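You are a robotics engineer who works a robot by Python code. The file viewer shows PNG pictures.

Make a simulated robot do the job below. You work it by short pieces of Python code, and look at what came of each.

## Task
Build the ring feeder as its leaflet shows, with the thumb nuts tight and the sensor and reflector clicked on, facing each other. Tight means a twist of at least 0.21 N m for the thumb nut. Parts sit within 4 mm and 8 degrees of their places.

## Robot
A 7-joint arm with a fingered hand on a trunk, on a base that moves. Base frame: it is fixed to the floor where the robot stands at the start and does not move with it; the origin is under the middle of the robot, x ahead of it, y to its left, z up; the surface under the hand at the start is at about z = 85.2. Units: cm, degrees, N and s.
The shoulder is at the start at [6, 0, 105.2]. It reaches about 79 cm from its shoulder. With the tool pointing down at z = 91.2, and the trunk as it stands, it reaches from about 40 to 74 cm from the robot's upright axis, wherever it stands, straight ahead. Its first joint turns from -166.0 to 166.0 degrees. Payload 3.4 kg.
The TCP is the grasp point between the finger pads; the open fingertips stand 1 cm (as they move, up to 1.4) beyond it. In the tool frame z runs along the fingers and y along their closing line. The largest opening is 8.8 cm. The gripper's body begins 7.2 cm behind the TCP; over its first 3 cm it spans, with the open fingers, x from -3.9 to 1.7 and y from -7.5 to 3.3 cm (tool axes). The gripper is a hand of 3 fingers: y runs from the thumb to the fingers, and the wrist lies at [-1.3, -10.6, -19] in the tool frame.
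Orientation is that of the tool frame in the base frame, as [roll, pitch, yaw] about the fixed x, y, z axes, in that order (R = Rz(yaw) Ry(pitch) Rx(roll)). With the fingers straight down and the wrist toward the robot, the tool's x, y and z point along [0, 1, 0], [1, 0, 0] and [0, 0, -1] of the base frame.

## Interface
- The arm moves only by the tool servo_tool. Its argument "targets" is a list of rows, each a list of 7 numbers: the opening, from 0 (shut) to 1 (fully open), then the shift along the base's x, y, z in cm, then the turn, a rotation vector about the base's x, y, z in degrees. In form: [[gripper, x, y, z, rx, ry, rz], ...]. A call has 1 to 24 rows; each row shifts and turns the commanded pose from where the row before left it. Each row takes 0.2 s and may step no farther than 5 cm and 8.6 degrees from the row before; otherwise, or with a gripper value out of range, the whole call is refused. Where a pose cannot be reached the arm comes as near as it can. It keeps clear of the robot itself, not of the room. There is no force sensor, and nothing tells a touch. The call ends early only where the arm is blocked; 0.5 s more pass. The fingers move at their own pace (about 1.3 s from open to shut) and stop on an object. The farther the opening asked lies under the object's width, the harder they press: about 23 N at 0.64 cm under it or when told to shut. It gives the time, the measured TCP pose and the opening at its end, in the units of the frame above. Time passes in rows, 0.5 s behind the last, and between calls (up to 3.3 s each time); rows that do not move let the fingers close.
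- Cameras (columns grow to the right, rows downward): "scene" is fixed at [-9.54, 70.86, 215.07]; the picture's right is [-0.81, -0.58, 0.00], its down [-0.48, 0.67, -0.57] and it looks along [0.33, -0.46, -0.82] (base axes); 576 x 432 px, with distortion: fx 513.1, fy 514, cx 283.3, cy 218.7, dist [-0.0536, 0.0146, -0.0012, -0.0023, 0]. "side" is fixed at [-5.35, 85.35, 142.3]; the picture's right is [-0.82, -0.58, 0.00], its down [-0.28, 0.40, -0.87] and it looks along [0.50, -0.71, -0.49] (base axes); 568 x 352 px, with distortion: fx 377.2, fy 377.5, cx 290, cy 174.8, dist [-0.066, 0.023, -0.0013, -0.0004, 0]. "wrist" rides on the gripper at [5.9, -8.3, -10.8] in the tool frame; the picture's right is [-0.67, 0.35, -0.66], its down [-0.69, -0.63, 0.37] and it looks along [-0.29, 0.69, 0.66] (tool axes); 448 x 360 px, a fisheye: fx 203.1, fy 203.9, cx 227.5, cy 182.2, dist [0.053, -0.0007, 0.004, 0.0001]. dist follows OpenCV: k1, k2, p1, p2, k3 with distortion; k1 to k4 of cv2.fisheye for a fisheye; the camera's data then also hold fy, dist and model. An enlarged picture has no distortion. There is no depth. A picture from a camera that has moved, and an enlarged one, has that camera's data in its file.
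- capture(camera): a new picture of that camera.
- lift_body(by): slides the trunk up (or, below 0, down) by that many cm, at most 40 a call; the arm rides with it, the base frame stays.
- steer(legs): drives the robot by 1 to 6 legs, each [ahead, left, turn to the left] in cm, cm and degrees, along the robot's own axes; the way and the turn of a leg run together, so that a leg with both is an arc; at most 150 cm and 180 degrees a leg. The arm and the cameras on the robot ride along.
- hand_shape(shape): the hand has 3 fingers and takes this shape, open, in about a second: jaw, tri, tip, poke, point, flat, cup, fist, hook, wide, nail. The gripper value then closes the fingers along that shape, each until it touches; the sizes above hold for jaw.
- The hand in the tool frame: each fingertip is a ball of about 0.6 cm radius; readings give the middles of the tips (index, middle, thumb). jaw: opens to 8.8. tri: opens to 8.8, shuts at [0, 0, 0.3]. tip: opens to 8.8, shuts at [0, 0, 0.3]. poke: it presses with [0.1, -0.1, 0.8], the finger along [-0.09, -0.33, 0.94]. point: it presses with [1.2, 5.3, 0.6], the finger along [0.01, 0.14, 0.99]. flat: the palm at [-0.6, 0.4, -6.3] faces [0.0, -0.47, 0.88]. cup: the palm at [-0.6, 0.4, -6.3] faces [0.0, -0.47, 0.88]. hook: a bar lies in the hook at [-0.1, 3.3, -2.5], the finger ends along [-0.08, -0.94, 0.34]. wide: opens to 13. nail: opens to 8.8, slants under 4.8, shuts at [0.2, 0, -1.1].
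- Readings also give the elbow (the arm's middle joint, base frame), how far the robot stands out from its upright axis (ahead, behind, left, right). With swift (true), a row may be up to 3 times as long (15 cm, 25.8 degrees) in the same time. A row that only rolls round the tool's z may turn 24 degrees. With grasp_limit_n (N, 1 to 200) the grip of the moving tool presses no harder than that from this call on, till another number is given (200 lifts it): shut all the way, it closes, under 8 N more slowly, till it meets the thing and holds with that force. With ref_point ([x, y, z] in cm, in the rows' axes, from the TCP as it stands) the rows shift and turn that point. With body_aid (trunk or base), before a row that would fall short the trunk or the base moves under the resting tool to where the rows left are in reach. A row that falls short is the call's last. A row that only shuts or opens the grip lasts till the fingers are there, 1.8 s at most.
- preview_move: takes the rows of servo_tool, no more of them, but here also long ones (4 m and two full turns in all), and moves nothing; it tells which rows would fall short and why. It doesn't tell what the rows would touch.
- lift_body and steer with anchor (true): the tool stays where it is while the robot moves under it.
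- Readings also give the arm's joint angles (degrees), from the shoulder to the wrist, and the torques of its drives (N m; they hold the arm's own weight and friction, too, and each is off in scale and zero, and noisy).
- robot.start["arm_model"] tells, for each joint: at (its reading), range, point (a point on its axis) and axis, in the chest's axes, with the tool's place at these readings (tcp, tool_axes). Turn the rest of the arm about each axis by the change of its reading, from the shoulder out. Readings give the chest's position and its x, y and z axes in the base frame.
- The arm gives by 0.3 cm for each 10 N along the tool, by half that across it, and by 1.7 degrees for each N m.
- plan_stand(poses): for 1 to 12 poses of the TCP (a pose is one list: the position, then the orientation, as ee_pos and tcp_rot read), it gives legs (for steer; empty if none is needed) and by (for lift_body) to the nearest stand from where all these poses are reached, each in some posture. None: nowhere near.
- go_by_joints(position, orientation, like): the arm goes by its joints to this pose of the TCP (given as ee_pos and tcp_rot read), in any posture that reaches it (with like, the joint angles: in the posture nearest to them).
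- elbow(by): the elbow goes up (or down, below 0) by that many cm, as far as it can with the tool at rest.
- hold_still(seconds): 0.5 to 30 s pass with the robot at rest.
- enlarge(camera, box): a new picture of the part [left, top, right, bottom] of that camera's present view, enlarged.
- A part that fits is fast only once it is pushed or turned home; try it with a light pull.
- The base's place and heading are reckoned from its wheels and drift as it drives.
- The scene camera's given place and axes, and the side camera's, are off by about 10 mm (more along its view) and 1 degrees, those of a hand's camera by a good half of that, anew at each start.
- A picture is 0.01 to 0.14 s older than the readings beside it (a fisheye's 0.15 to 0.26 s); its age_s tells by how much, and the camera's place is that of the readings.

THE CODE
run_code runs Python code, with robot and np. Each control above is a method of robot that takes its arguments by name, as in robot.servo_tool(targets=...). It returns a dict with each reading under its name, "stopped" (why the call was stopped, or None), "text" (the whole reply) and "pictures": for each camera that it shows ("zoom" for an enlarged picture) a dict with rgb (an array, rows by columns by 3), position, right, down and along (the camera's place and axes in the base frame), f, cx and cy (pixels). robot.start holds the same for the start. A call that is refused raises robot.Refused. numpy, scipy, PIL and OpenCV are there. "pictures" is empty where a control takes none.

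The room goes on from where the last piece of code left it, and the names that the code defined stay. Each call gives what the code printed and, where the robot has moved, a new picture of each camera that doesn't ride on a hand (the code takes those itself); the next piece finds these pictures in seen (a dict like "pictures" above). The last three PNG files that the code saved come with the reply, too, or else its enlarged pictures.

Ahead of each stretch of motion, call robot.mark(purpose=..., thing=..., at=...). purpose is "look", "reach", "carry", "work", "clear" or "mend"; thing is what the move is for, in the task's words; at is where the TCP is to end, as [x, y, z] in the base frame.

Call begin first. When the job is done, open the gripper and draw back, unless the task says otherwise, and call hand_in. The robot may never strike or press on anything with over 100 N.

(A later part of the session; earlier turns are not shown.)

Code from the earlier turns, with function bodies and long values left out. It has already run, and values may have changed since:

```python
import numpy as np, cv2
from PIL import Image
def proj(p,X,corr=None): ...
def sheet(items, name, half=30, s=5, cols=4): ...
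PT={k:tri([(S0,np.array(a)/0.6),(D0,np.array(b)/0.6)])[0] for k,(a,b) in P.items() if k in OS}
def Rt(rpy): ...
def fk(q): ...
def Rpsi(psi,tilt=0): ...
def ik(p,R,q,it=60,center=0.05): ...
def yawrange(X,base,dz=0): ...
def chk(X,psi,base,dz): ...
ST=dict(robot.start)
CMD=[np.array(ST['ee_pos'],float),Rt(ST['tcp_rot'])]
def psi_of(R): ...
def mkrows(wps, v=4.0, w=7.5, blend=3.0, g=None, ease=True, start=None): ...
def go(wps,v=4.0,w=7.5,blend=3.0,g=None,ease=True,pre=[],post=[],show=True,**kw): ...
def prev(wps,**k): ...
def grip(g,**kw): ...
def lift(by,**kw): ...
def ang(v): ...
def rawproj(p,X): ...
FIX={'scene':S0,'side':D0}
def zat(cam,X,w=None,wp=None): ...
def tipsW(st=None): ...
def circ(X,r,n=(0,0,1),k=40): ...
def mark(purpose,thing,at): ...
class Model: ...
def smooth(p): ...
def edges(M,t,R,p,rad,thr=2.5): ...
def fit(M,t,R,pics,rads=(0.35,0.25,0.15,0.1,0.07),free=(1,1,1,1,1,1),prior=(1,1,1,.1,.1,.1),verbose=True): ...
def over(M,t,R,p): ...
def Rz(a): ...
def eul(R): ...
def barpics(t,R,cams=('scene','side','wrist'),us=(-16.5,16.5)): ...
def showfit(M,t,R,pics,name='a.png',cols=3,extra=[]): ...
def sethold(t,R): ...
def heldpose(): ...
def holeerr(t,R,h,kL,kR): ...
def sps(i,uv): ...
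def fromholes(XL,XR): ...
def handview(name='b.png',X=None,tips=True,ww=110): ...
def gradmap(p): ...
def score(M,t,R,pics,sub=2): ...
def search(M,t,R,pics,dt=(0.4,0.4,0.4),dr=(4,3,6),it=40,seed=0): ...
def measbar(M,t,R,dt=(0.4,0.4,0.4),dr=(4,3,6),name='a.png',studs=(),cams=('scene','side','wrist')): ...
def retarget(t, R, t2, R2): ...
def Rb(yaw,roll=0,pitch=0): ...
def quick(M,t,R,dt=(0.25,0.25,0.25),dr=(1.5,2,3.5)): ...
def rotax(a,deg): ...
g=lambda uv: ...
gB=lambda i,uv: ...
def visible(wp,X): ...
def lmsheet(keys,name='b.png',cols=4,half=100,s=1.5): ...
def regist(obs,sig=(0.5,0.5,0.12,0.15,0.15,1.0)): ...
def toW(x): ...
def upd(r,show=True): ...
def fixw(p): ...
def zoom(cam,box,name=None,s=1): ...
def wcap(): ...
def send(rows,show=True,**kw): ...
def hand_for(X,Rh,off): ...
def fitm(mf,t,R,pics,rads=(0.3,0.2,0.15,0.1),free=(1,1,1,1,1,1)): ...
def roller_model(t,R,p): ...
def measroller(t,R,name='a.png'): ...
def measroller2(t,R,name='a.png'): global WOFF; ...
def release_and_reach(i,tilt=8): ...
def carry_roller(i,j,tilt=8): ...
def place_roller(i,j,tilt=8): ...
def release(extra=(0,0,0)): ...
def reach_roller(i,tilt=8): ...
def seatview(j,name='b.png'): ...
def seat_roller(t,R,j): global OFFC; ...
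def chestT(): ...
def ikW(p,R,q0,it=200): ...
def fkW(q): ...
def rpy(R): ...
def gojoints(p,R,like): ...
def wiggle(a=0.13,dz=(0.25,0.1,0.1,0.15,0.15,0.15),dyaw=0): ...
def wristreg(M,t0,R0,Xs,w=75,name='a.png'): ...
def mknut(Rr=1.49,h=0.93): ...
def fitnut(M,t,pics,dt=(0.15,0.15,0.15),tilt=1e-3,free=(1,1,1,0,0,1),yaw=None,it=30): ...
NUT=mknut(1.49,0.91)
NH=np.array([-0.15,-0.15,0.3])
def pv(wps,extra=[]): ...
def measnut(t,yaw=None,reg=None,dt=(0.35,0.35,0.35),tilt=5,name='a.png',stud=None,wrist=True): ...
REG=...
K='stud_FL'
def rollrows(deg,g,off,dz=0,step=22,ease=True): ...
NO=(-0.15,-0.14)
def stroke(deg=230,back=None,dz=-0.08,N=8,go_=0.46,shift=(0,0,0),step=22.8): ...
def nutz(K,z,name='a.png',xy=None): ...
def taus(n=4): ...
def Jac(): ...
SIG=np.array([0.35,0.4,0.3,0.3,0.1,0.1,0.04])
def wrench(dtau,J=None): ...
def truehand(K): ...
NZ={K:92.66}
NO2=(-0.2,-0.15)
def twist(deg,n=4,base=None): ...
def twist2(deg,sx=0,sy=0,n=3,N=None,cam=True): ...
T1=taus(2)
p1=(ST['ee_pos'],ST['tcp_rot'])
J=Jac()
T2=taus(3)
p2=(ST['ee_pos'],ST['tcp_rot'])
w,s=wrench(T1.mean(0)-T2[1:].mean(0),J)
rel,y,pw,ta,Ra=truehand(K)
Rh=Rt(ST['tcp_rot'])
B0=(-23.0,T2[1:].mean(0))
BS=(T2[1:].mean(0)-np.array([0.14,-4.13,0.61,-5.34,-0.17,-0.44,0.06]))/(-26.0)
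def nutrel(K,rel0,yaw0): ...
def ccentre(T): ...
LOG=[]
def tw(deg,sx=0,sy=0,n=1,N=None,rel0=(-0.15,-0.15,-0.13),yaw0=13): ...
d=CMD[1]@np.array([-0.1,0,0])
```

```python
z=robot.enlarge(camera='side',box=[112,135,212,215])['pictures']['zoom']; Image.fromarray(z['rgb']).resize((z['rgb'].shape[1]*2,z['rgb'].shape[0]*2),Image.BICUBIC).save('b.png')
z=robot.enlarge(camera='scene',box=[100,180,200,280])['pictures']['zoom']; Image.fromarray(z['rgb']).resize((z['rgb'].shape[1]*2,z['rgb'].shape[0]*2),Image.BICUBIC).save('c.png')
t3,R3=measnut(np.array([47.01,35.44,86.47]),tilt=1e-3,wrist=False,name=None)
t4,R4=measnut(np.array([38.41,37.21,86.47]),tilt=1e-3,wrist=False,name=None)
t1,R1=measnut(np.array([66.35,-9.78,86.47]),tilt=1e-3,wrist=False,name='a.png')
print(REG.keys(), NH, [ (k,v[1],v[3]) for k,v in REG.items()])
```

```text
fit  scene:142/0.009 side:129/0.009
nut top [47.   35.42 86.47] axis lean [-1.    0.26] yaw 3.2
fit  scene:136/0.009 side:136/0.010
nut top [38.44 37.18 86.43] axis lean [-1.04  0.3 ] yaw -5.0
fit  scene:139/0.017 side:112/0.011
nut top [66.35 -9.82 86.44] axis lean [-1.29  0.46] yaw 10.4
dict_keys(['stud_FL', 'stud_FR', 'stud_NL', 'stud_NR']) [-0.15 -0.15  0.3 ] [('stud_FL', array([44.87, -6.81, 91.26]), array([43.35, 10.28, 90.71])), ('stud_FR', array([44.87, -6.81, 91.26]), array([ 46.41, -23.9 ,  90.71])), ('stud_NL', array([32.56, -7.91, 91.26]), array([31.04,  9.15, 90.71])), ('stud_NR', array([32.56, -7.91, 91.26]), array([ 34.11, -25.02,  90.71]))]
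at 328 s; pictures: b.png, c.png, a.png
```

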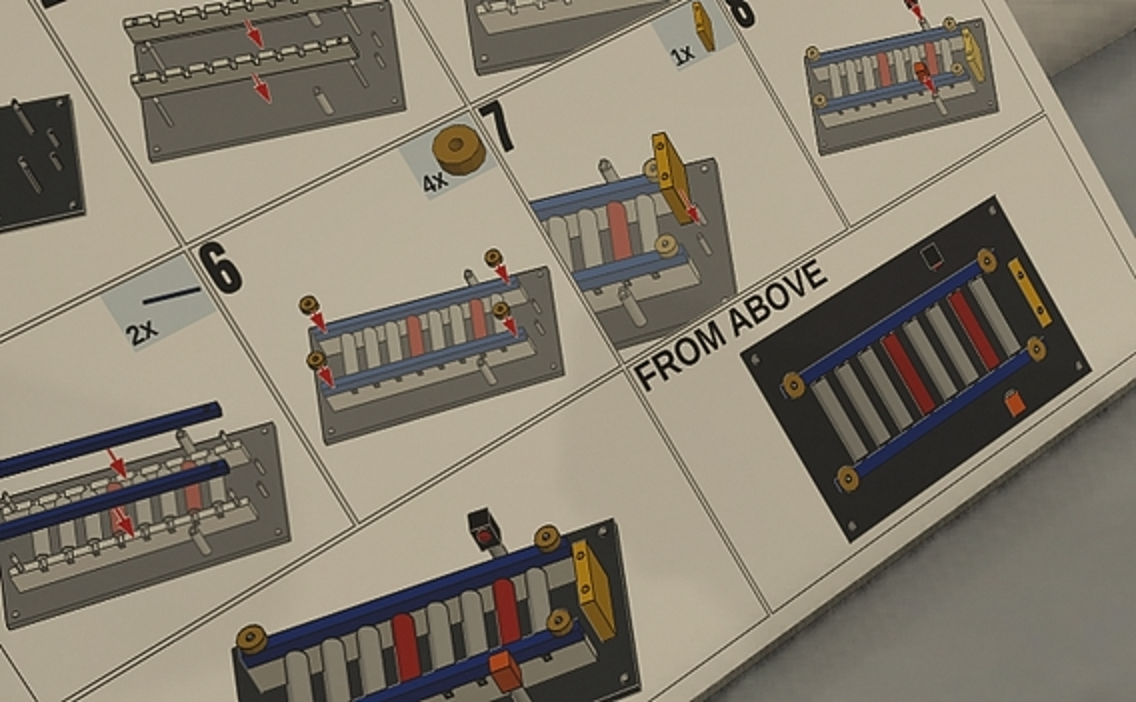

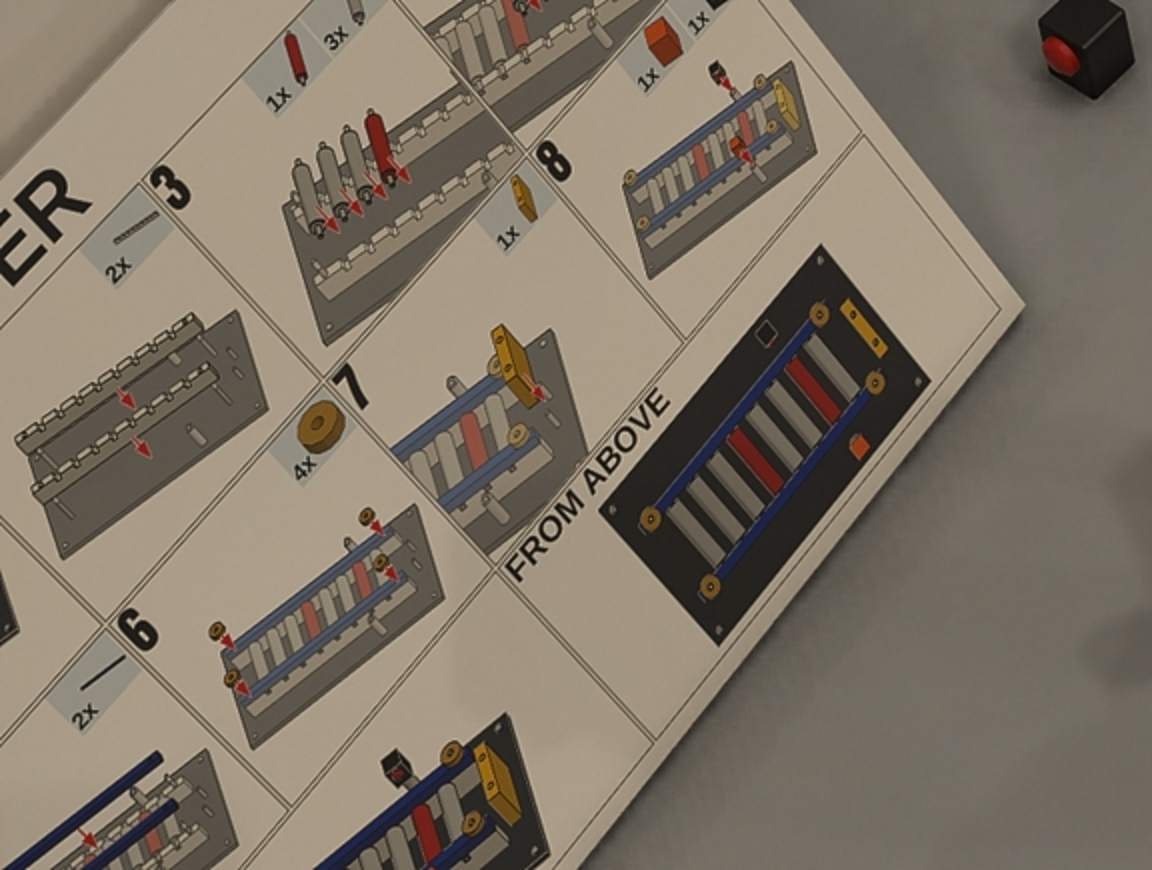

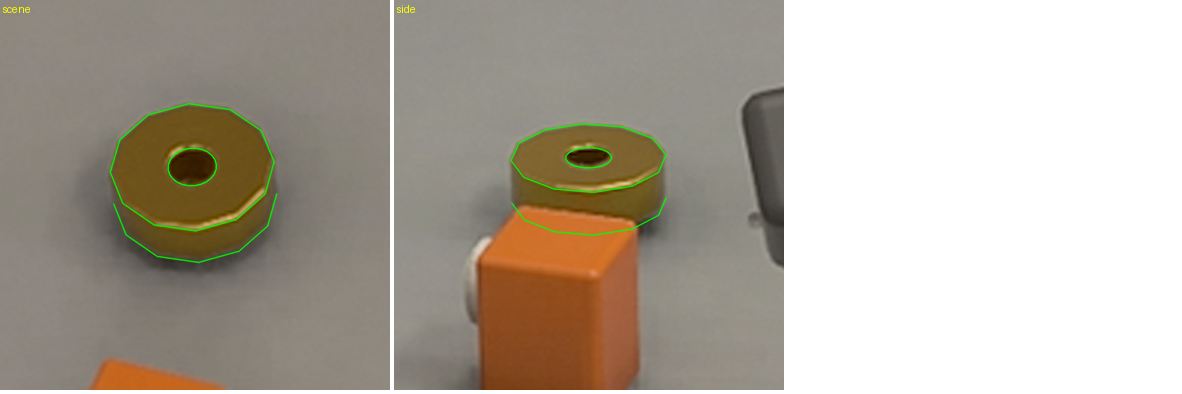

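```python
Rh=Rpsi(48); X=hand_for(t3-[0,0,0.45],Rh,NH); print(X)
up=CMD[0]+[0,0,3.0]
pv([(up,CMD[1]),(X+[0,0,7],Rpsi(38)),(X+[0,0,2.2],Rh),(X,Rh),(X+[0,0,8],Rpsi(58)),(PT['stud_NL']+[0,0,3],Rpsi(150))])
mark('clear','thumb nut',up)
send([[0.48,0,0,0,0,0,0]],show=False,grasp_limit_n=8)
mark('reach','thumb nut',X+[0,0,2.2])
go([(up+[0,0,0.5],CMD[1],0.48,2.0),(X+[-0.5,-3,8.5],Rpsi(36)),(X+[0,0,2.2],Rh,0.48,2.5)],w=8.2,post=[[0.48,0,0,0,0,0,0]])
def seenut(t,yaw,name='a.png'):
    wp=wcap(); ws=[zat('wrist',t-[0,0,0.6],75,wp)]
    ta,Ra=search(NUT,t,Rz(yaw),ws,dt=(0.6,0.6,0.4),dr=(1e-3,1e-3,3),it=30)
    ta,Ra=fit(NUT,ta,Ra,ws,rads=(0.15,0.1,0.07),free=(1,1,1,0,0,1))
    true=np.array(ST['ee_pos'])+t-ta; print('apparent',ta,eul(Ra),'true hand',true,'CMD',CMD[0],'true-CMD',true-CMD[0])
    pw=ws[0]; sheet([('w',pw,proj(pw,ta),over(NUT,ta,Ra,pw))],name,half=220,s=1,cols=1)
    return true-CMD[0]
e=seenut(t3,3.2)
handview('b.png')
```

```text
[46.99 35.63 86.32]
every row is in reach
t 333.4 pos [47.37, 35.6, 88.52] psi 48.3 err [ 0.38 -0.03  0.  ] [-0.21 -0.08  0.3 ] w 4.24 stop None
   q [-34.1, 24.6, 6.4, 80.9, 4.4, 38.2, -11.7] tau [0.6, -10.49, 0.69, -5.24, 0.12, -0.55, 0.04]
fit  wrist:24/0.009
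apparent [46.55 34.97 86.62] [-0.   -0.   -4.93] true hand [47.82 36.05 88.36] CMD [46.99 35.63 88.52] true-CMD [ 0.83  0.42 -0.15]
at 334 s; pictures: scene, side, a.png, b.png
```

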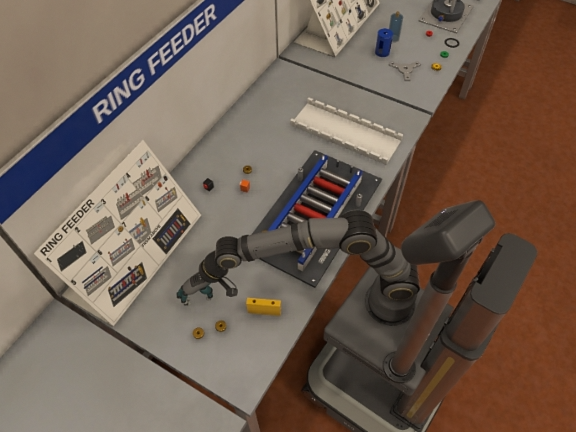

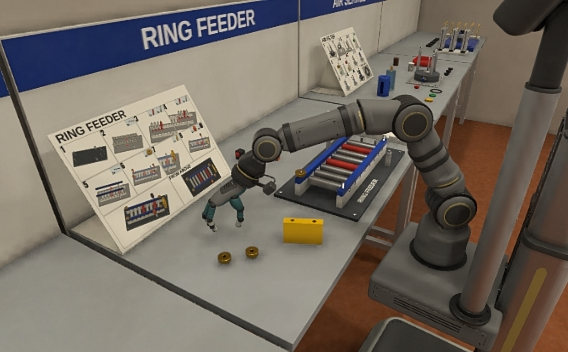

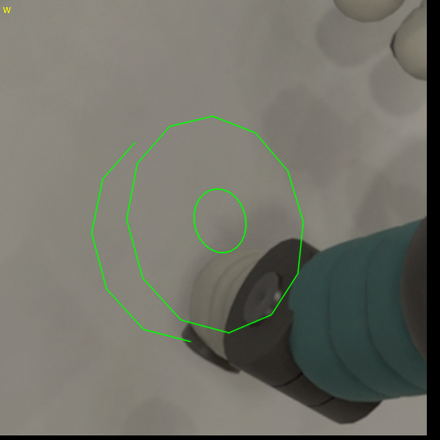

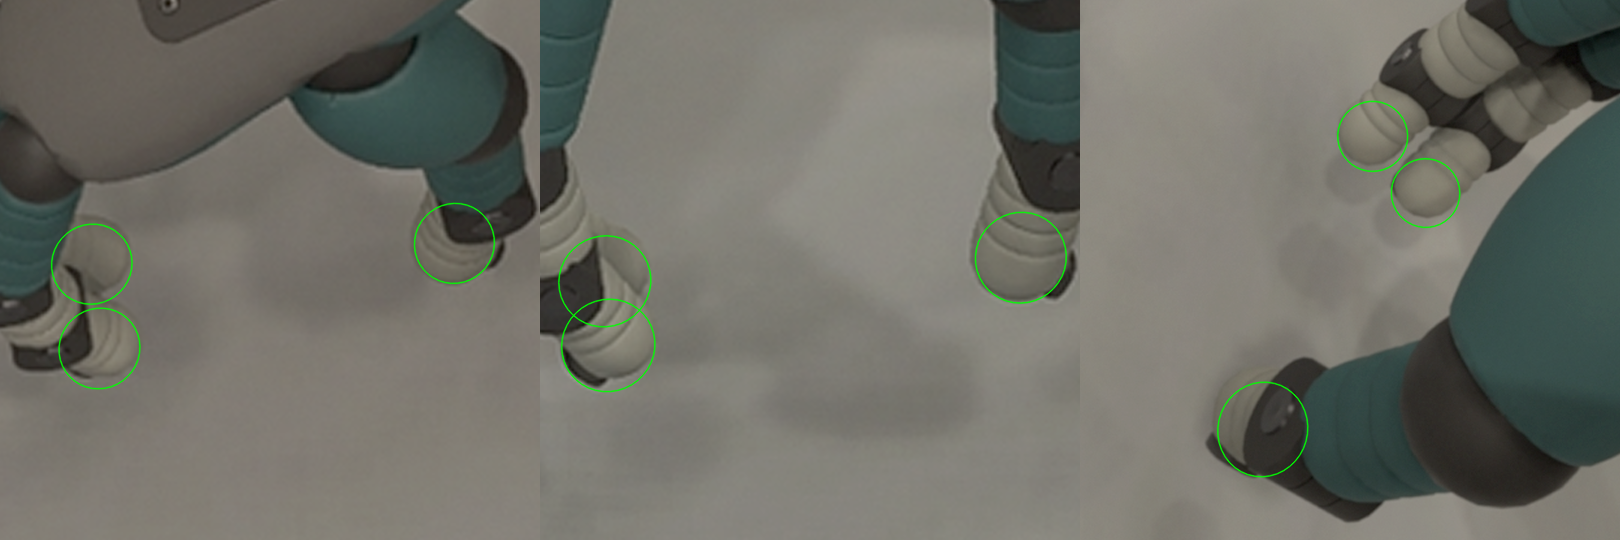

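```python
print({k:v for k,v in ST.items() if k not in ('pictures','text')}); print(ST['text'])
pc=FIX['scene']; ps_=FIX['side']
z=robot.enlarge(camera='scene',box=[170,280,266,352])['pictures']['zoom']; Image.fromarray(z['rgb']).resize((z['rgb'].shape[1]*2,z['rgb'].shape[0]*2),Image.BICUBIC).save('b.png')
z=robot.enlarge(camera='side',box=[195,160,335,280])['pictures']['zoom']; Image.fromarray(z['rgb']).resize((z['rgb'].shape[1]*2,z['rgb'].shape[0]*2),Image.BICUBIC).save('c.png')
for X_ in ([47,35.4,86.47],[38.4,37.2,86.47],[41,42,86.47],[43,41,86.47]): print(X_,rawproj(pc,np.array(X_)),rawproj(ps_,np.array(X_)))
```

```text
{'stopped': None, 'time_s': 333.4, 'ee_pos': [47.37, 35.6, 88.52], 'tcp_rot': [-179.9, 0.2, 138.3], 'width': 4.24, 'shape': 'jaw', 'fingertips': [[0.54, 2.71, 0.33], [-0.89, 2.67, 0.35], [0.04, -2.76, 0.26]], 'joint angles': [-34.1, 24.6, 6.4, 80.9, 4.4, 38.2, -11.7], 'joint torques': [0.6, -10.49, 0.69, -5.24, 0.12, -0.55, 0.04], 'elbow': [17.7, 7.0, 112.63], "joints allow a turn about the tool's z of": [90.0, -60.0], 'trunk travel left (down, up)': [-37.6, 21.4], 'robot x, y, heading': [0.13, -1.39, 0.1], 'stands out': [52.0, 24.5, 41.2, 24.8], 'chest position': [0.28, -1.14, 90.32], 'chest axes': [[1.0, 0.003, 0.0002], [-0.003, 1.0, -0.0011], [-0.0002, 0.0011, 1.0]], '_w': True, 'raw_pos': [47.16, 35.76, 88.53], 'raw_rot': [-179.9, 0.2, 138.3]}
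time_s: 333.4
ee_pos: [47.16, 35.76, 88.53]
tcp_rot: [-179.9, 0.2, 138.3]
width: 4.24
shape: jaw
fingertips: [[0.54, 2.71, 0.33], [-0.89, 2.67, 0.35], [0.04, -2.76, 0.26]]
joint angles: [-34.1, 24.6, 6.4, 80.9, 4.4, 38.2, -11.7]
joint torques: [0.6, -10.49, 0.69, -5.24, 0.12, -0.55, 0.04]
elbow: [17.7, 7.0, 112.63]
joints allow a turn about the tool's z of: [90.0, -60.0]
trunk travel left (down, up): [-37.6, 21.4]
robot x, y, heading: [0.13, -1.39, 0.1]
stands out: [52.0, 24.5, 41.2, 24.8]
chest position: [0.28, -1.14, 90.32]
chest axes: [[1.0, 0.003, 0.0002], [-0.003, 1.0, -0.0011], [-0.0002, 0.0011, 1.0]]
[47, 35.4, 86.47] [200.76 303.25] [228.78 232.62]
[38.4, 37.2, 86.47] [220.64 325.37] [251.8  250.52]
[41, 42, 86.47] [201.48 333.8 ] [228.33 258.01]
[43, 41, 86.47] [198.28 326.79] [224.77 251.97]
at 334 s; pictures: b.png, c.png
```

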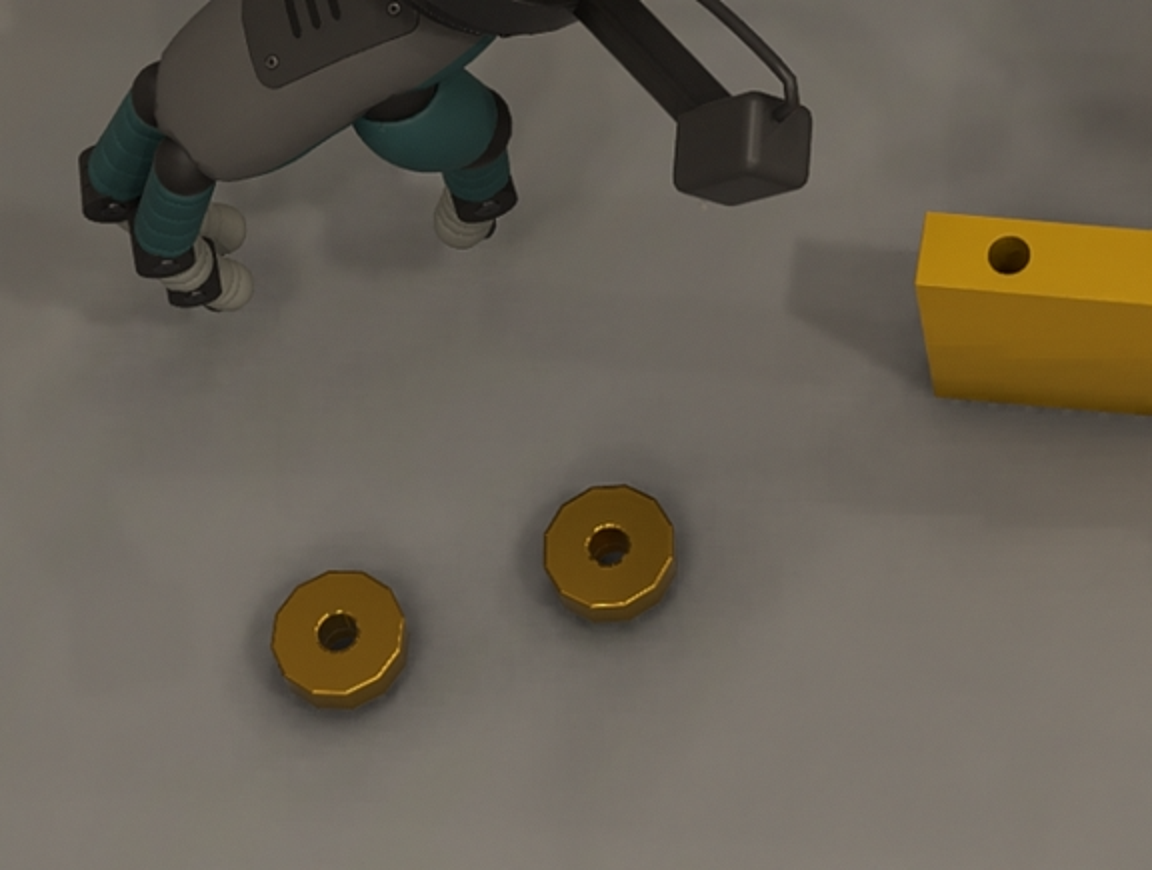

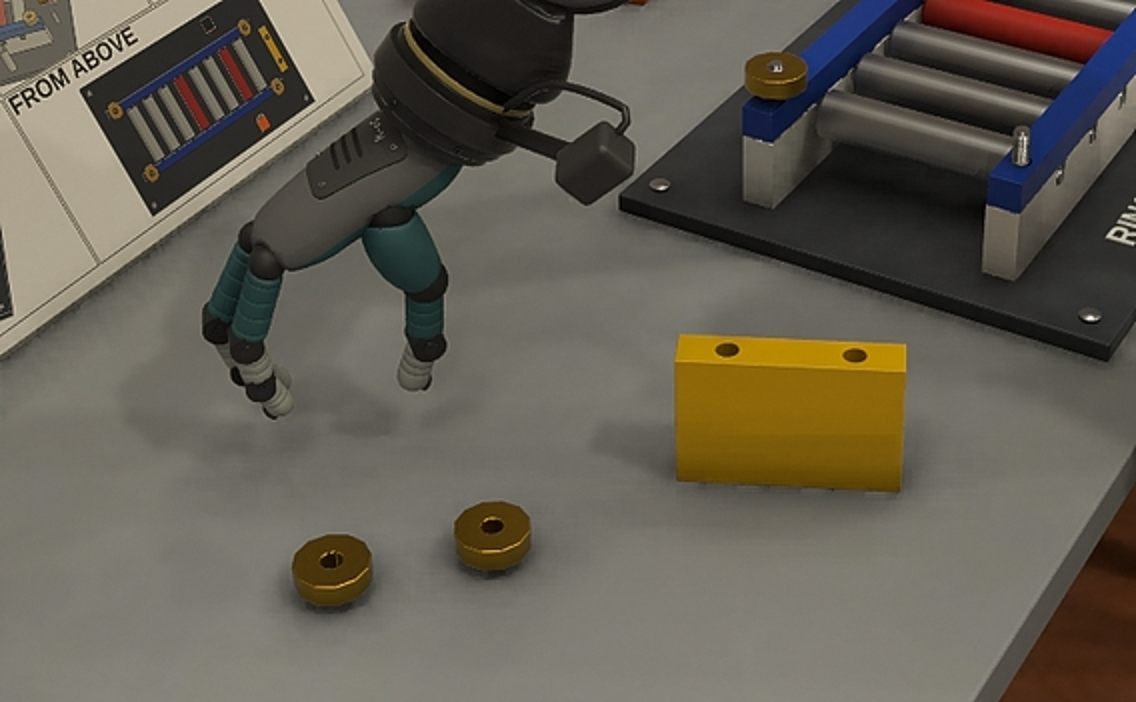

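```python
t3,R3=measnut(np.array([41.85,42.4,86.47]),dt=(0.6,0.6,0.15),tilt=1e-3,wrist=False,name='c.png')
y3=eul(R3)[2]; ps=min([y3+15+30*k for k in range(0,6)],key=lambda a:abs(a-82)); print(ps)
Rh=Rpsi(ps); X=hand_for(t3-[0,0,0.45],Rh,NH); X=X-[0.3,0,0]
pv([(X+[0,0,2.4],Rh),(X,Rh),(X+[0,0,8],Rpsi(ps+10)),(PT['stud_NL']+[0,0,3],Rpsi(150))])
mark('mend','thumb nut',X+[0,0,2.4])
go([((CMD[0]+X)/2+[0,0,2.2],Rpsi((48+ps)/2)),(X+[0,0,2.4],Rh)],v=2.5,w=7,post=[[0.48,0,0,0,0,0,0]])
e=seenut(t3,y3)
```

```text
fit  scene:143/0.008 side:141/0.011
nut top [41.88 42.32 86.76] axis lean [-1.01  0.37] yaw -10.6
94.44872903881794
every row is in reach
t 335.6 pos [41.78, 42.34, 88.84] psi 94.8 err [ 0.36 -0.12 -0.17] [-0.19 -0.12  0.35] w 4.24 stop None
   q [-27.3, 40.3, 25.7, 59.2, 13.3, 59.4, -55.2] tau [0.38, -11.99, 1.96, -5.24, 0.31, -0.2, 0.02]
fit  wrist:127/0.006
apparent [41.81 42.38 86.63] [  0.    -0.   -10.42] true hand [41.85 42.28 88.98] CMD [41.42 42.46 89.01] true-CMD [ 0.43 -0.18 -0.04]
at 336 s; pictures: scene, side, c.png, a.png
```

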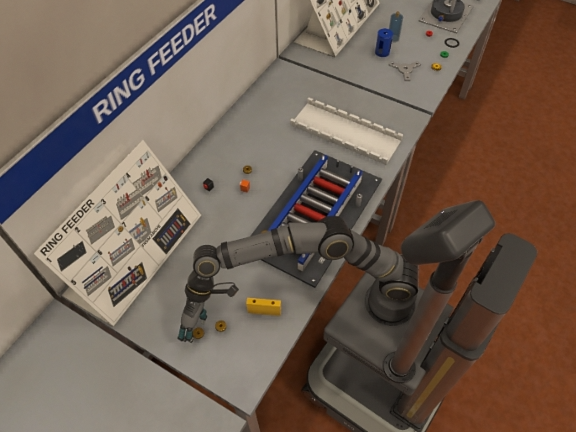

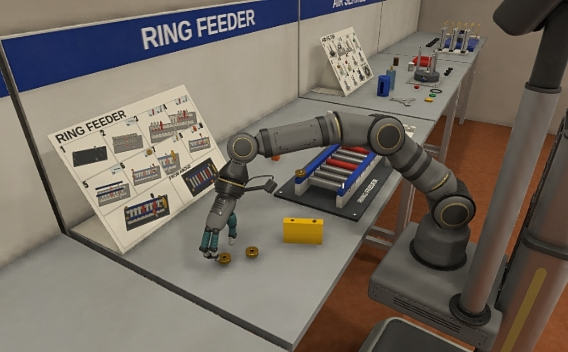

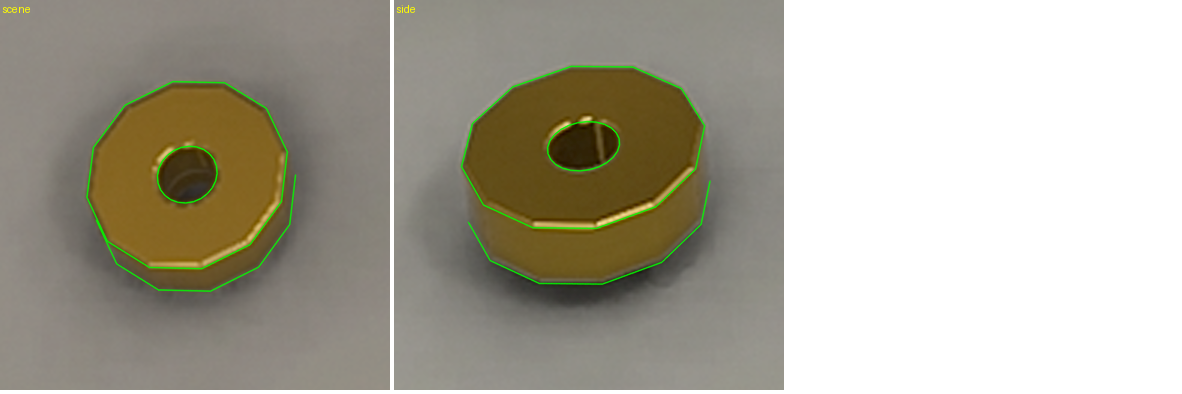

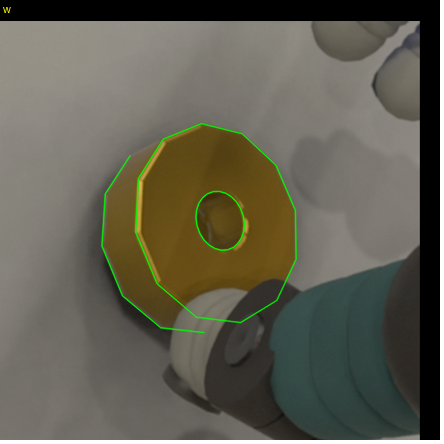

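```python
ta_,Ra_=measnut(t3,dt=(0.3,0.3,0.4),tilt=3,wrist=False,name=None)
tb_,Rb_=measnut(t4,dt=(0.3,0.3,0.4),tilt=3,wrist=False,name=None)
z=robot.enlarge(camera='side',box=[212,236,268,270])['pictures']['zoom']; Image.fromarray((255*(z['rgb']/255.)**0.7).astype(np.uint8)).resize((z['rgb'].shape[1]*2,z['rgb'].shape[0]*2),Image.BICUBIC).save('c.png')
handview('b.png',X=t3,tips=False,ww=90)
```

```text
fit  scene:142/0.009 side:136/0.012
nut top [41.98 42.27 86.48] axis lean [-0.78 -0.09] yaw -10.6
fit  scene:134/0.008 side:137/0.009
nut top [38.44 37.18 86.43] axis lean [-1.    0.23] yaw -5.4
at 336 s; pictures: c.png, b.png
```

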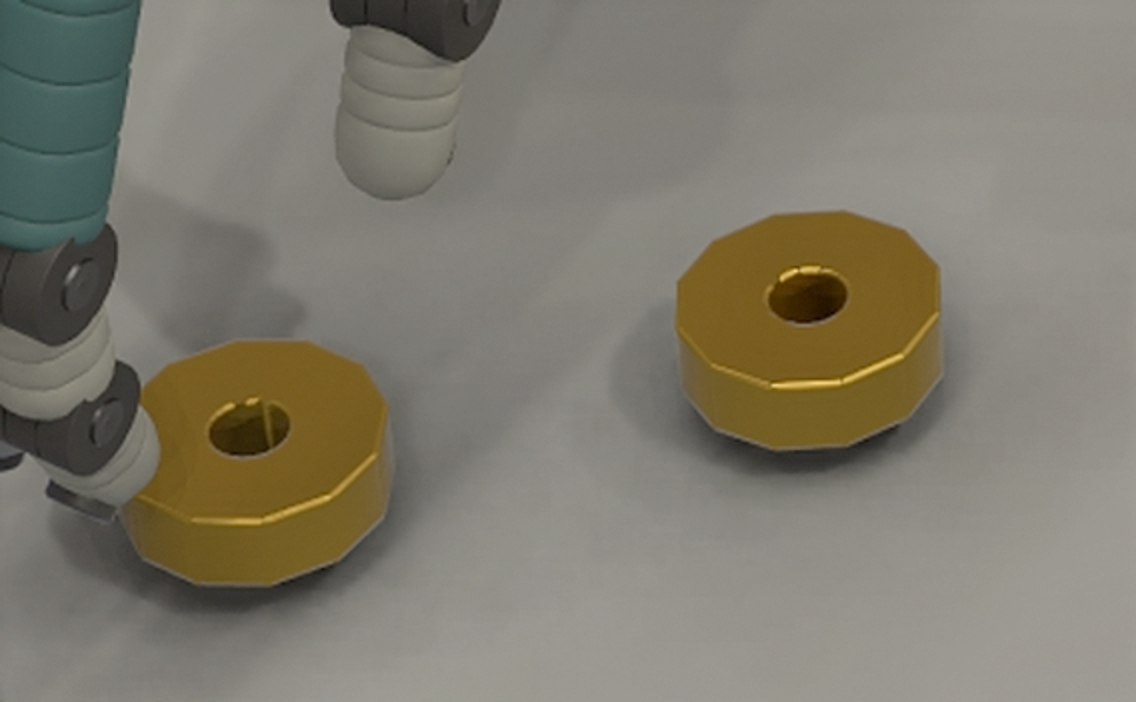

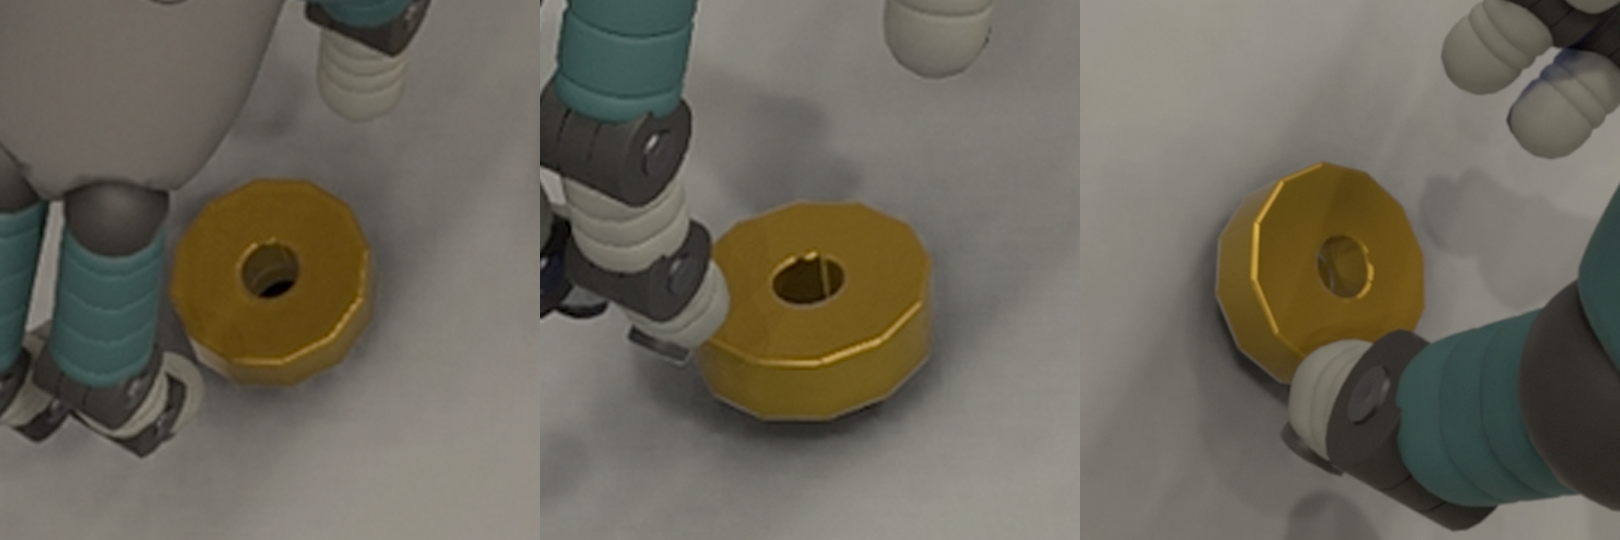

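```python
t3=ta_; e=np.array([0.53,-0.23,-0.25])
Rh=CMD[1].copy(); X=hand_for(t3-[0,0,0.45],Rh,NH)-e; print(X)
mark('reach','thumb nut',X)
go([(X+[0,0,1.2],Rh),(X,Rh)],v=1.2,blend=0.6,post=[[0.48,0,0,0,0,0,0],[0,0,0,0,0,0,0]],grasp_limit_n=8)
print(ST['fingertips'],ccentre(ST['fingertips']))
K='stud_NL'; R2=Rpsi(55); H=hand_for(PT[K]+[0,0,0.7+1.39-0.45],R2,NH)-[0.3,0.05,0]
assert 1.8<ST['width']<2.9
pv([(X+[0,0,6],Rh),(X+[-2,-6,10.5],Rpsi(86)),(H+[0.5,2,2.2],Rpsi(57)),(H,R2)])
mark('carry','thumb nut',H)
go([(X+[0,0,4],Rh,0,2.0),(X+[-2,-6,10.5],Rpsi(86)),(H+[0.5,2,2.2],Rpsi(57)),(H,R2,0,1.5)],post=[[0]*7]*2)
print(ST['fingertips'],ccentre(ST['fingertips']))
t0=np.array(ST['ee_pos'])+Rt(ST['tcp_rot'])@[-0.15,-0.15,-0.15]
t,R=measnut(t0,reg=REG[K],stud=K)
```

```text
[41.29 42.64 86.58]
t 338.5 pos [41.52, 42.65, 86.57] psi 94.8 err [ 0.23  0.01 -0.01] [-0.19 -0.12  0.35] w 2.07 stop None
   q [-27.0, 41.0, 26.0, 62.7, 13.6, 55.5, -56.5] tau [0.25, -12.37, 1.89, -5.11, 0.2, -0.23, 0.06]
[[0.46, 1.5, 0.25], [-1.01, 1.63, 0.41], [0.11, -1.75, 0.24]] (array([-0.42, -0.05]), np.float64(1.7806890085419351))
every row is in reach
t 342.6 pos [30.95, 9.29, 94.66] psi 55.4 err [ 0.25 -0.02 -0.19] [-0.16  0.11  0.4 ] w 1.92 stop None
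   q [-0.1, -33.7, 2.3, 130.1, 33.8, 63.6, -62.9] tau [-0.11, -0.73, -0.08, -5.56, 0.41, -0.32, 0.03]
[[0.46, 1.41, 0.32], [-0.88, 1.62, 0.37], [0.09, -1.85, 0.3]] (array([-0.47, -0.14]), np.float64(1.8031367716792033))
fit  wrist:101/0.011 wrist:76/0.009
wrist offset [-0.17  0.15 -0.11]
fit  scene:123/0.011 side:101/0.017 wrist:88/0.009
nut top [31.13  9.17 94.65] axis lean [ 1.74 -1.47] yaw 5.2
stud - nut bottom [-0.05 -0.05 -0.42]
at 343 s; pictures: scene, side, a.png
```

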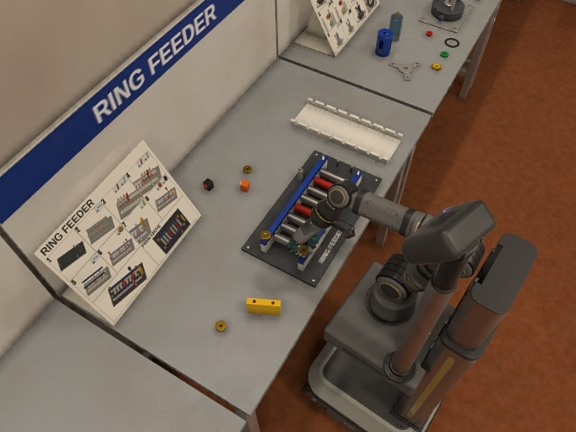

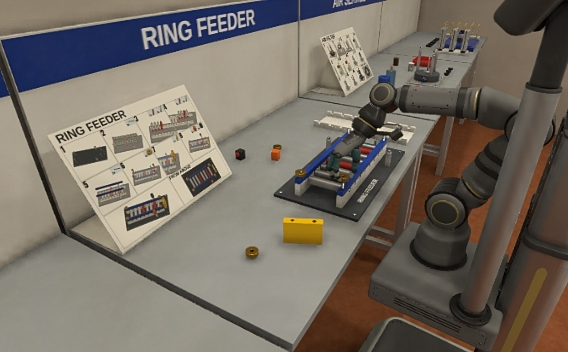

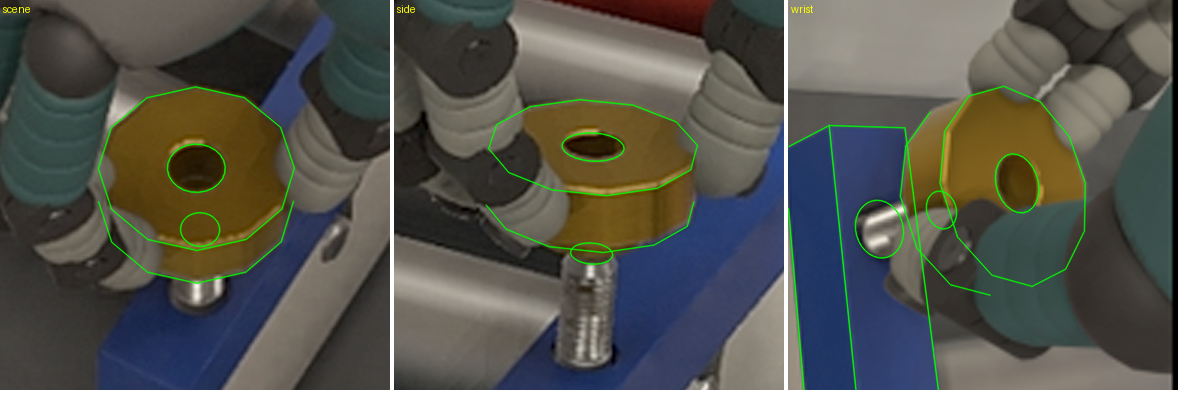

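```python
d=PT[K]-(t+R@[0,0,-0.9]); d[2]=0; print(d)
X=CMD[0]+d+[0,0,93.13-t[2]]
mark('carry','thumb nut',X)
go([(CMD[0]+d+[0,0,-0.2],CMD[1]),(X,CMD[1])],v=0.5,blend=0.1,post=[[0]*7])
print(ST['fingertips'])
t,R=measnut(np.array([PT[K][0],PT[K][1],93.15]),reg=REG[K],stud=K)
```

```text
[-0.06 -0.04  0.  ]
t 344.0 pos [31.01, 9.24, 93.32] psi 55.4 err [ 0.37 -0.03 -0.01] [-0.16  0.11  0.4 ] w 2.0 stop None
   q [-0.5, -33.6, 2.0, 132.7, 34.3, 61.3, -64.4] tau [0.2, -0.76, -0.48, -5.36, 0.35, -0.56, -0.01]
[[0.46, 1.41, 0.32], [-1.05, 1.6, 0.23], [0.04, -1.85, 0.33]]
fit  wrist:84/0.007 wrist:68/0.010
wrist offset [-0.17  0.14 -0.07]
fit  scene:123/0.009 side:109/0.015 wrist:88/0.007
nut top [31.11  9.14 93.3 ] axis lean [-0.25 -0.71] yaw 6.1
stud - nut bottom [-0.08  0.    0.94]
at 344 s; pictures: scene, side, a.png
```

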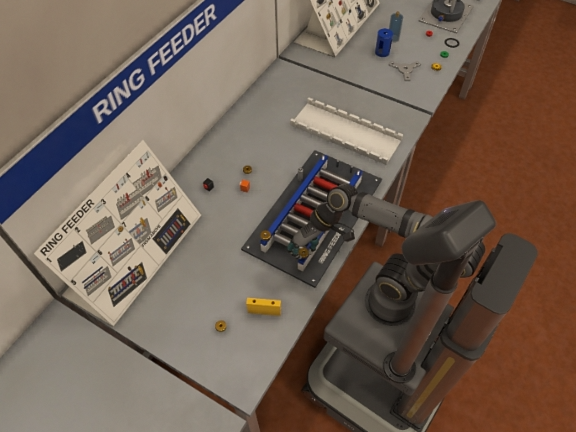

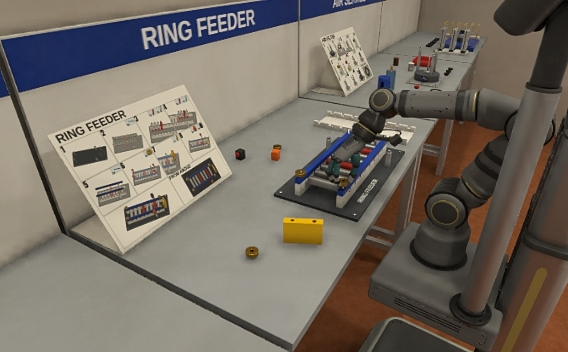

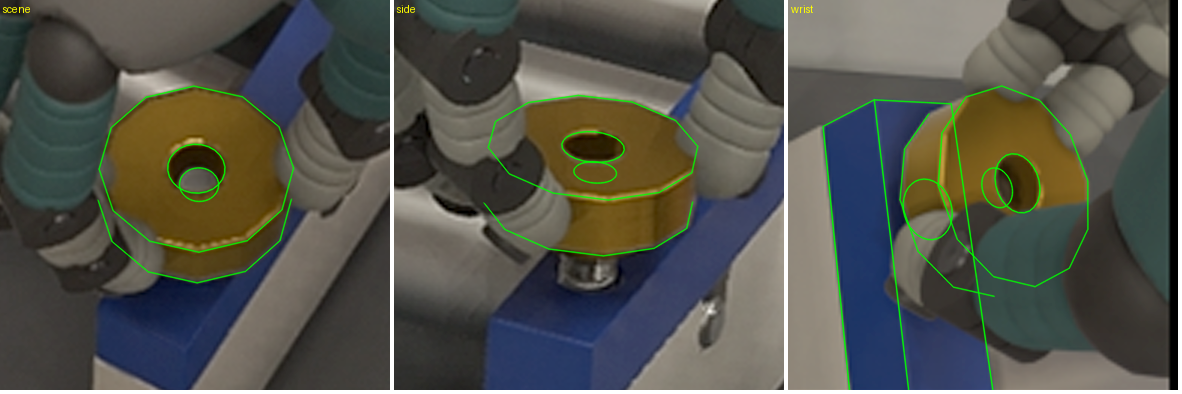

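```python
rows=[[0,-0.03,0,-0.2,0,0,0]]+rollrows(-175,0,(-0.34,-0.06),dz=-0.08,step=20)
tx=robot.preview_move(targets=[[float(v) for v in x] for x in rows])['text']; print(tx); assert tx.startswith('every row')
mark('work','thumb nut',CMD[0]+np.array(rows)[:,1:4].sum(0))
send(rows+[[0]*7]); print(ST['fingertips'],ccentre(ST['fingertips']))
NZ[K]=93.08
rel,y,pw,ta,Ra=truehand(K); print(nutz(K,93.08)); print(CMD[0])
sheet([('w',pw,proj(pw,ta),over(NUT,ta,Ra,pw))],'b.png',half=220,s=1,cols=1)
```

```text
every row is in reach
fingertips at the last pose, as now bent (base frame): [[31.0, 7.5, 92.6], [29.6, 8.1, 92.6], [32.1, 10.5, 92.6]]
t 348.2 pos [31.62, 8.72, 93.02] psi -119.9 err [ 0.5  -0.08 -0.03] [-0.17  0.1   0.1 ] w 2.1 stop None
   q [-14.5, 2.6, 20.2, 101.5, -16.9, 110.0, 154.1] tau [-0.65, -5.62, 0.92, -4.34, 0.53, 0.49, -0.01]
[[0.46, 1.41, 0.32], [-1.0, 1.77, 0.25], [0.16, -1.78, 0.23]] (array([-0.68, -0.09]), np.float64(1.88799310359508))
nut top in tool [-0.41  0.06  0.02] yaw 14.1
nut [31.05  9.17 93.14] z(side) 93.133 yaw 9.9 tips [[0.46, 1.41, 0.32], [-1.0, 1.77, 0.25], [0.16, -1.78, 0.23]]
(np.float64(93.13316472571674), np.float64(9.871926993204887))
[31.12  8.8  93.05]
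at 348 s; pictures: scene, side, a.png, b.png
```

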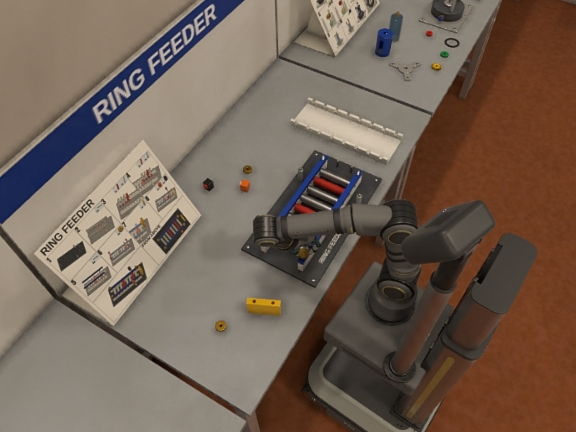

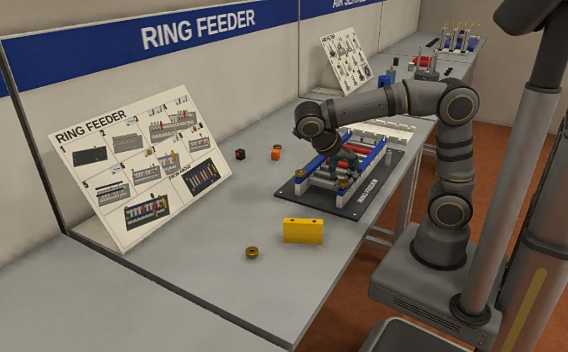

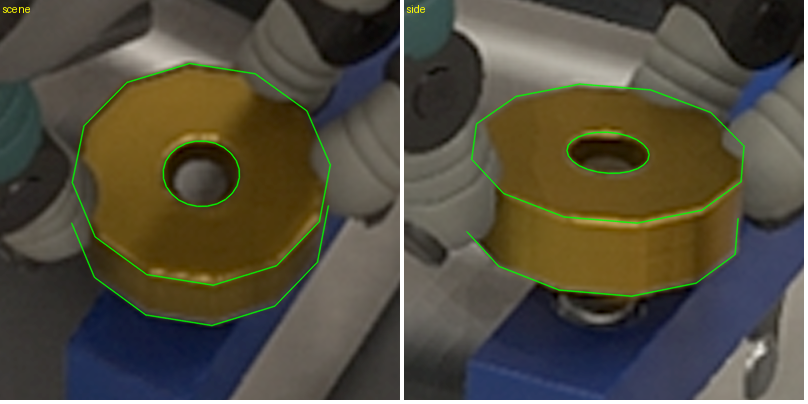

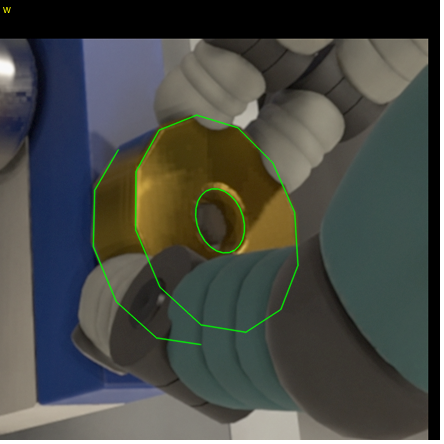

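```python
PIV={'stud_NL':np.array([30.80,9.04])}
def pivpos(K,R,z,off=NO): return np.array([*(PIV[K]-(R@np.array([off[0],off[1],0]))[:2]),z])
def stroke2(K,back,deg,z0,dz=None,N=8,go_=0.46,step=22.8,off=NO,post=[]):
    dz=-0.125*deg/360 if dz is None else dz
    sv=[CMD[0].copy(),CMD[1].copy()]
    r1=rollrows(back,go_,off,step=step); R1=Rz(back)@CMD[1]
    sh=pivpos(K,R1,z0,off)-(CMD[0]+np.array(r1)[:,1:4].sum(0)); m=min(4,len(r1))
    for x in r1[:m]:
        for i in range(3): x[1+i]+=sh[i]/m
    CMD[1]=R1; r2=rollrows(-deg,0,off,dz=dz,step=step) if deg else []; CMD[1]=sv[1]
    tx=robot.preview_move(targets=[[float(v) for v in x] for x in r1])['text']; assert tx.startswith('every row'),tx
    send([[go_,0,0,0,0,0,0]]+r1,show=False)
    if r2: tx=robot.preview_move(targets=[[float(v) for v in x] for x in r2])['text']; assert tx.startswith('every row'),tx
    return send([[0,0,0,0,0,0,0]]+r2+post,grasp_limit_n=N)
mark('work','thumb nut',pivpos(K,Rpsi(-120),92.9))
stroke2(K,270,270,93.0); print(ST['fingertips'],ccentre(ST['fingertips']))
print(nutz(K,93.04))
```

```text
t 357.0 pos [31.27, 8.7, 92.7] psi -119.8 err [ 0.41 -0.14 -0.21] [-0.31  0.06  0.2 ] w 1.99 stop None
   q [-15.0, 2.0, 19.9, 102.5, -16.5, 109.4, 154.3] tau [-0.63, -5.97, 0.91, -5.32, 0.53, 0.22, 0.01]
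[[0.53, 1.47, 0.37], [-0.87, 1.5, 0.43], [0.16, -2.04, 0.25]] (array([-0.21, -0.23]), np.float64(1.8498609205557068))
nut [31.04  9.13 92.99] z(side) 92.998 yaw 11.8 tips [[0.53, 1.47, 0.37], [-0.87, 1.5, 0.43], [0.16, -2.04, 0.25]]
(np.float64(92.99775314591017), np.float64(11.802413833624254))
at 357 s; pictures: scene, side, a.png
```

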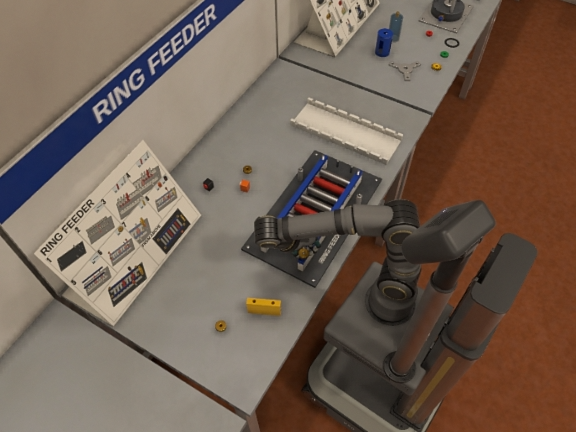

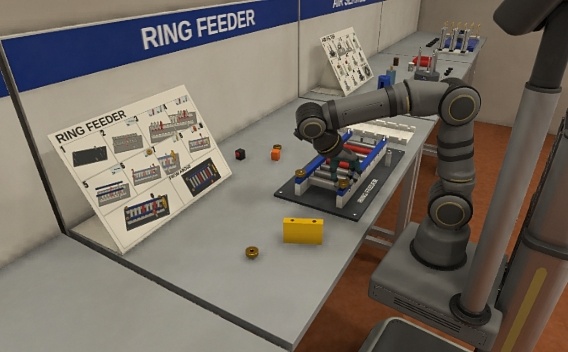

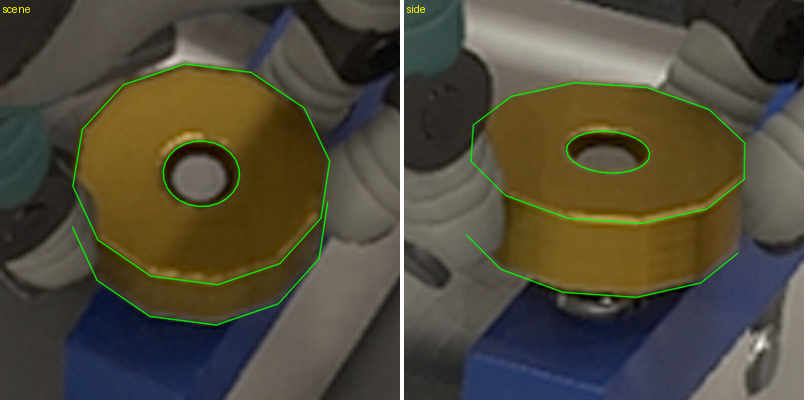

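```python
mark('work','thumb nut',pivpos(K,Rpsi(-120),92.8))
stroke2(K,270,270,92.97); print(nutz(K,92.91,name=None))
stroke2(K,270,270,92.89); print(nutz(K,92.82))
```

```text
t 366.1 pos [31.18, 8.76, 92.85] psi -119.5 err [ 0.32 -0.08 -0.03] [-0.1  -0.17  0.5 ] w 1.91 stop None
   q [-15.8, 1.8, 19.1, 102.7, -16.5, 109.2, 154.1] tau [-0.87, -5.3, 1.35, -4.31, 1.0, 0.23, -0.08]
nut [31.04  9.14 92.91] z(side) 92.916 yaw 12.4 tips [[0.62, 1.53, 0.39], [-0.87, 1.41, 0.42], [0.24, -1.95, 0.3]]
(np.float64(92.91644891564542), np.float64(12.403941188592833))
t 374.6 pos [31.26, 8.75, 92.64] psi -119.6 err [ 0.4  -0.09 -0.16] [-0.05 -0.09  0.4 ] w 2.14 stop None
   q [-14.1, 1.8, 20.7, 102.9, -16.5, 109.0, 154.2] tau [-0.44, -5.74, 0.88, -4.48, 0.56, 0.61, 0.0]
nut [31.05  9.14 92.81] z(side) 92.821 yaw 12.3 tips [[0.6, 1.45, 0.36], [-0.94, 1.41, 0.35], [0.11, -1.98, 0.16]]
(np.float64(92.82109821549923), np.float64(12.264272895452478))
at 375 s; pictures: scene, side, a.png
```

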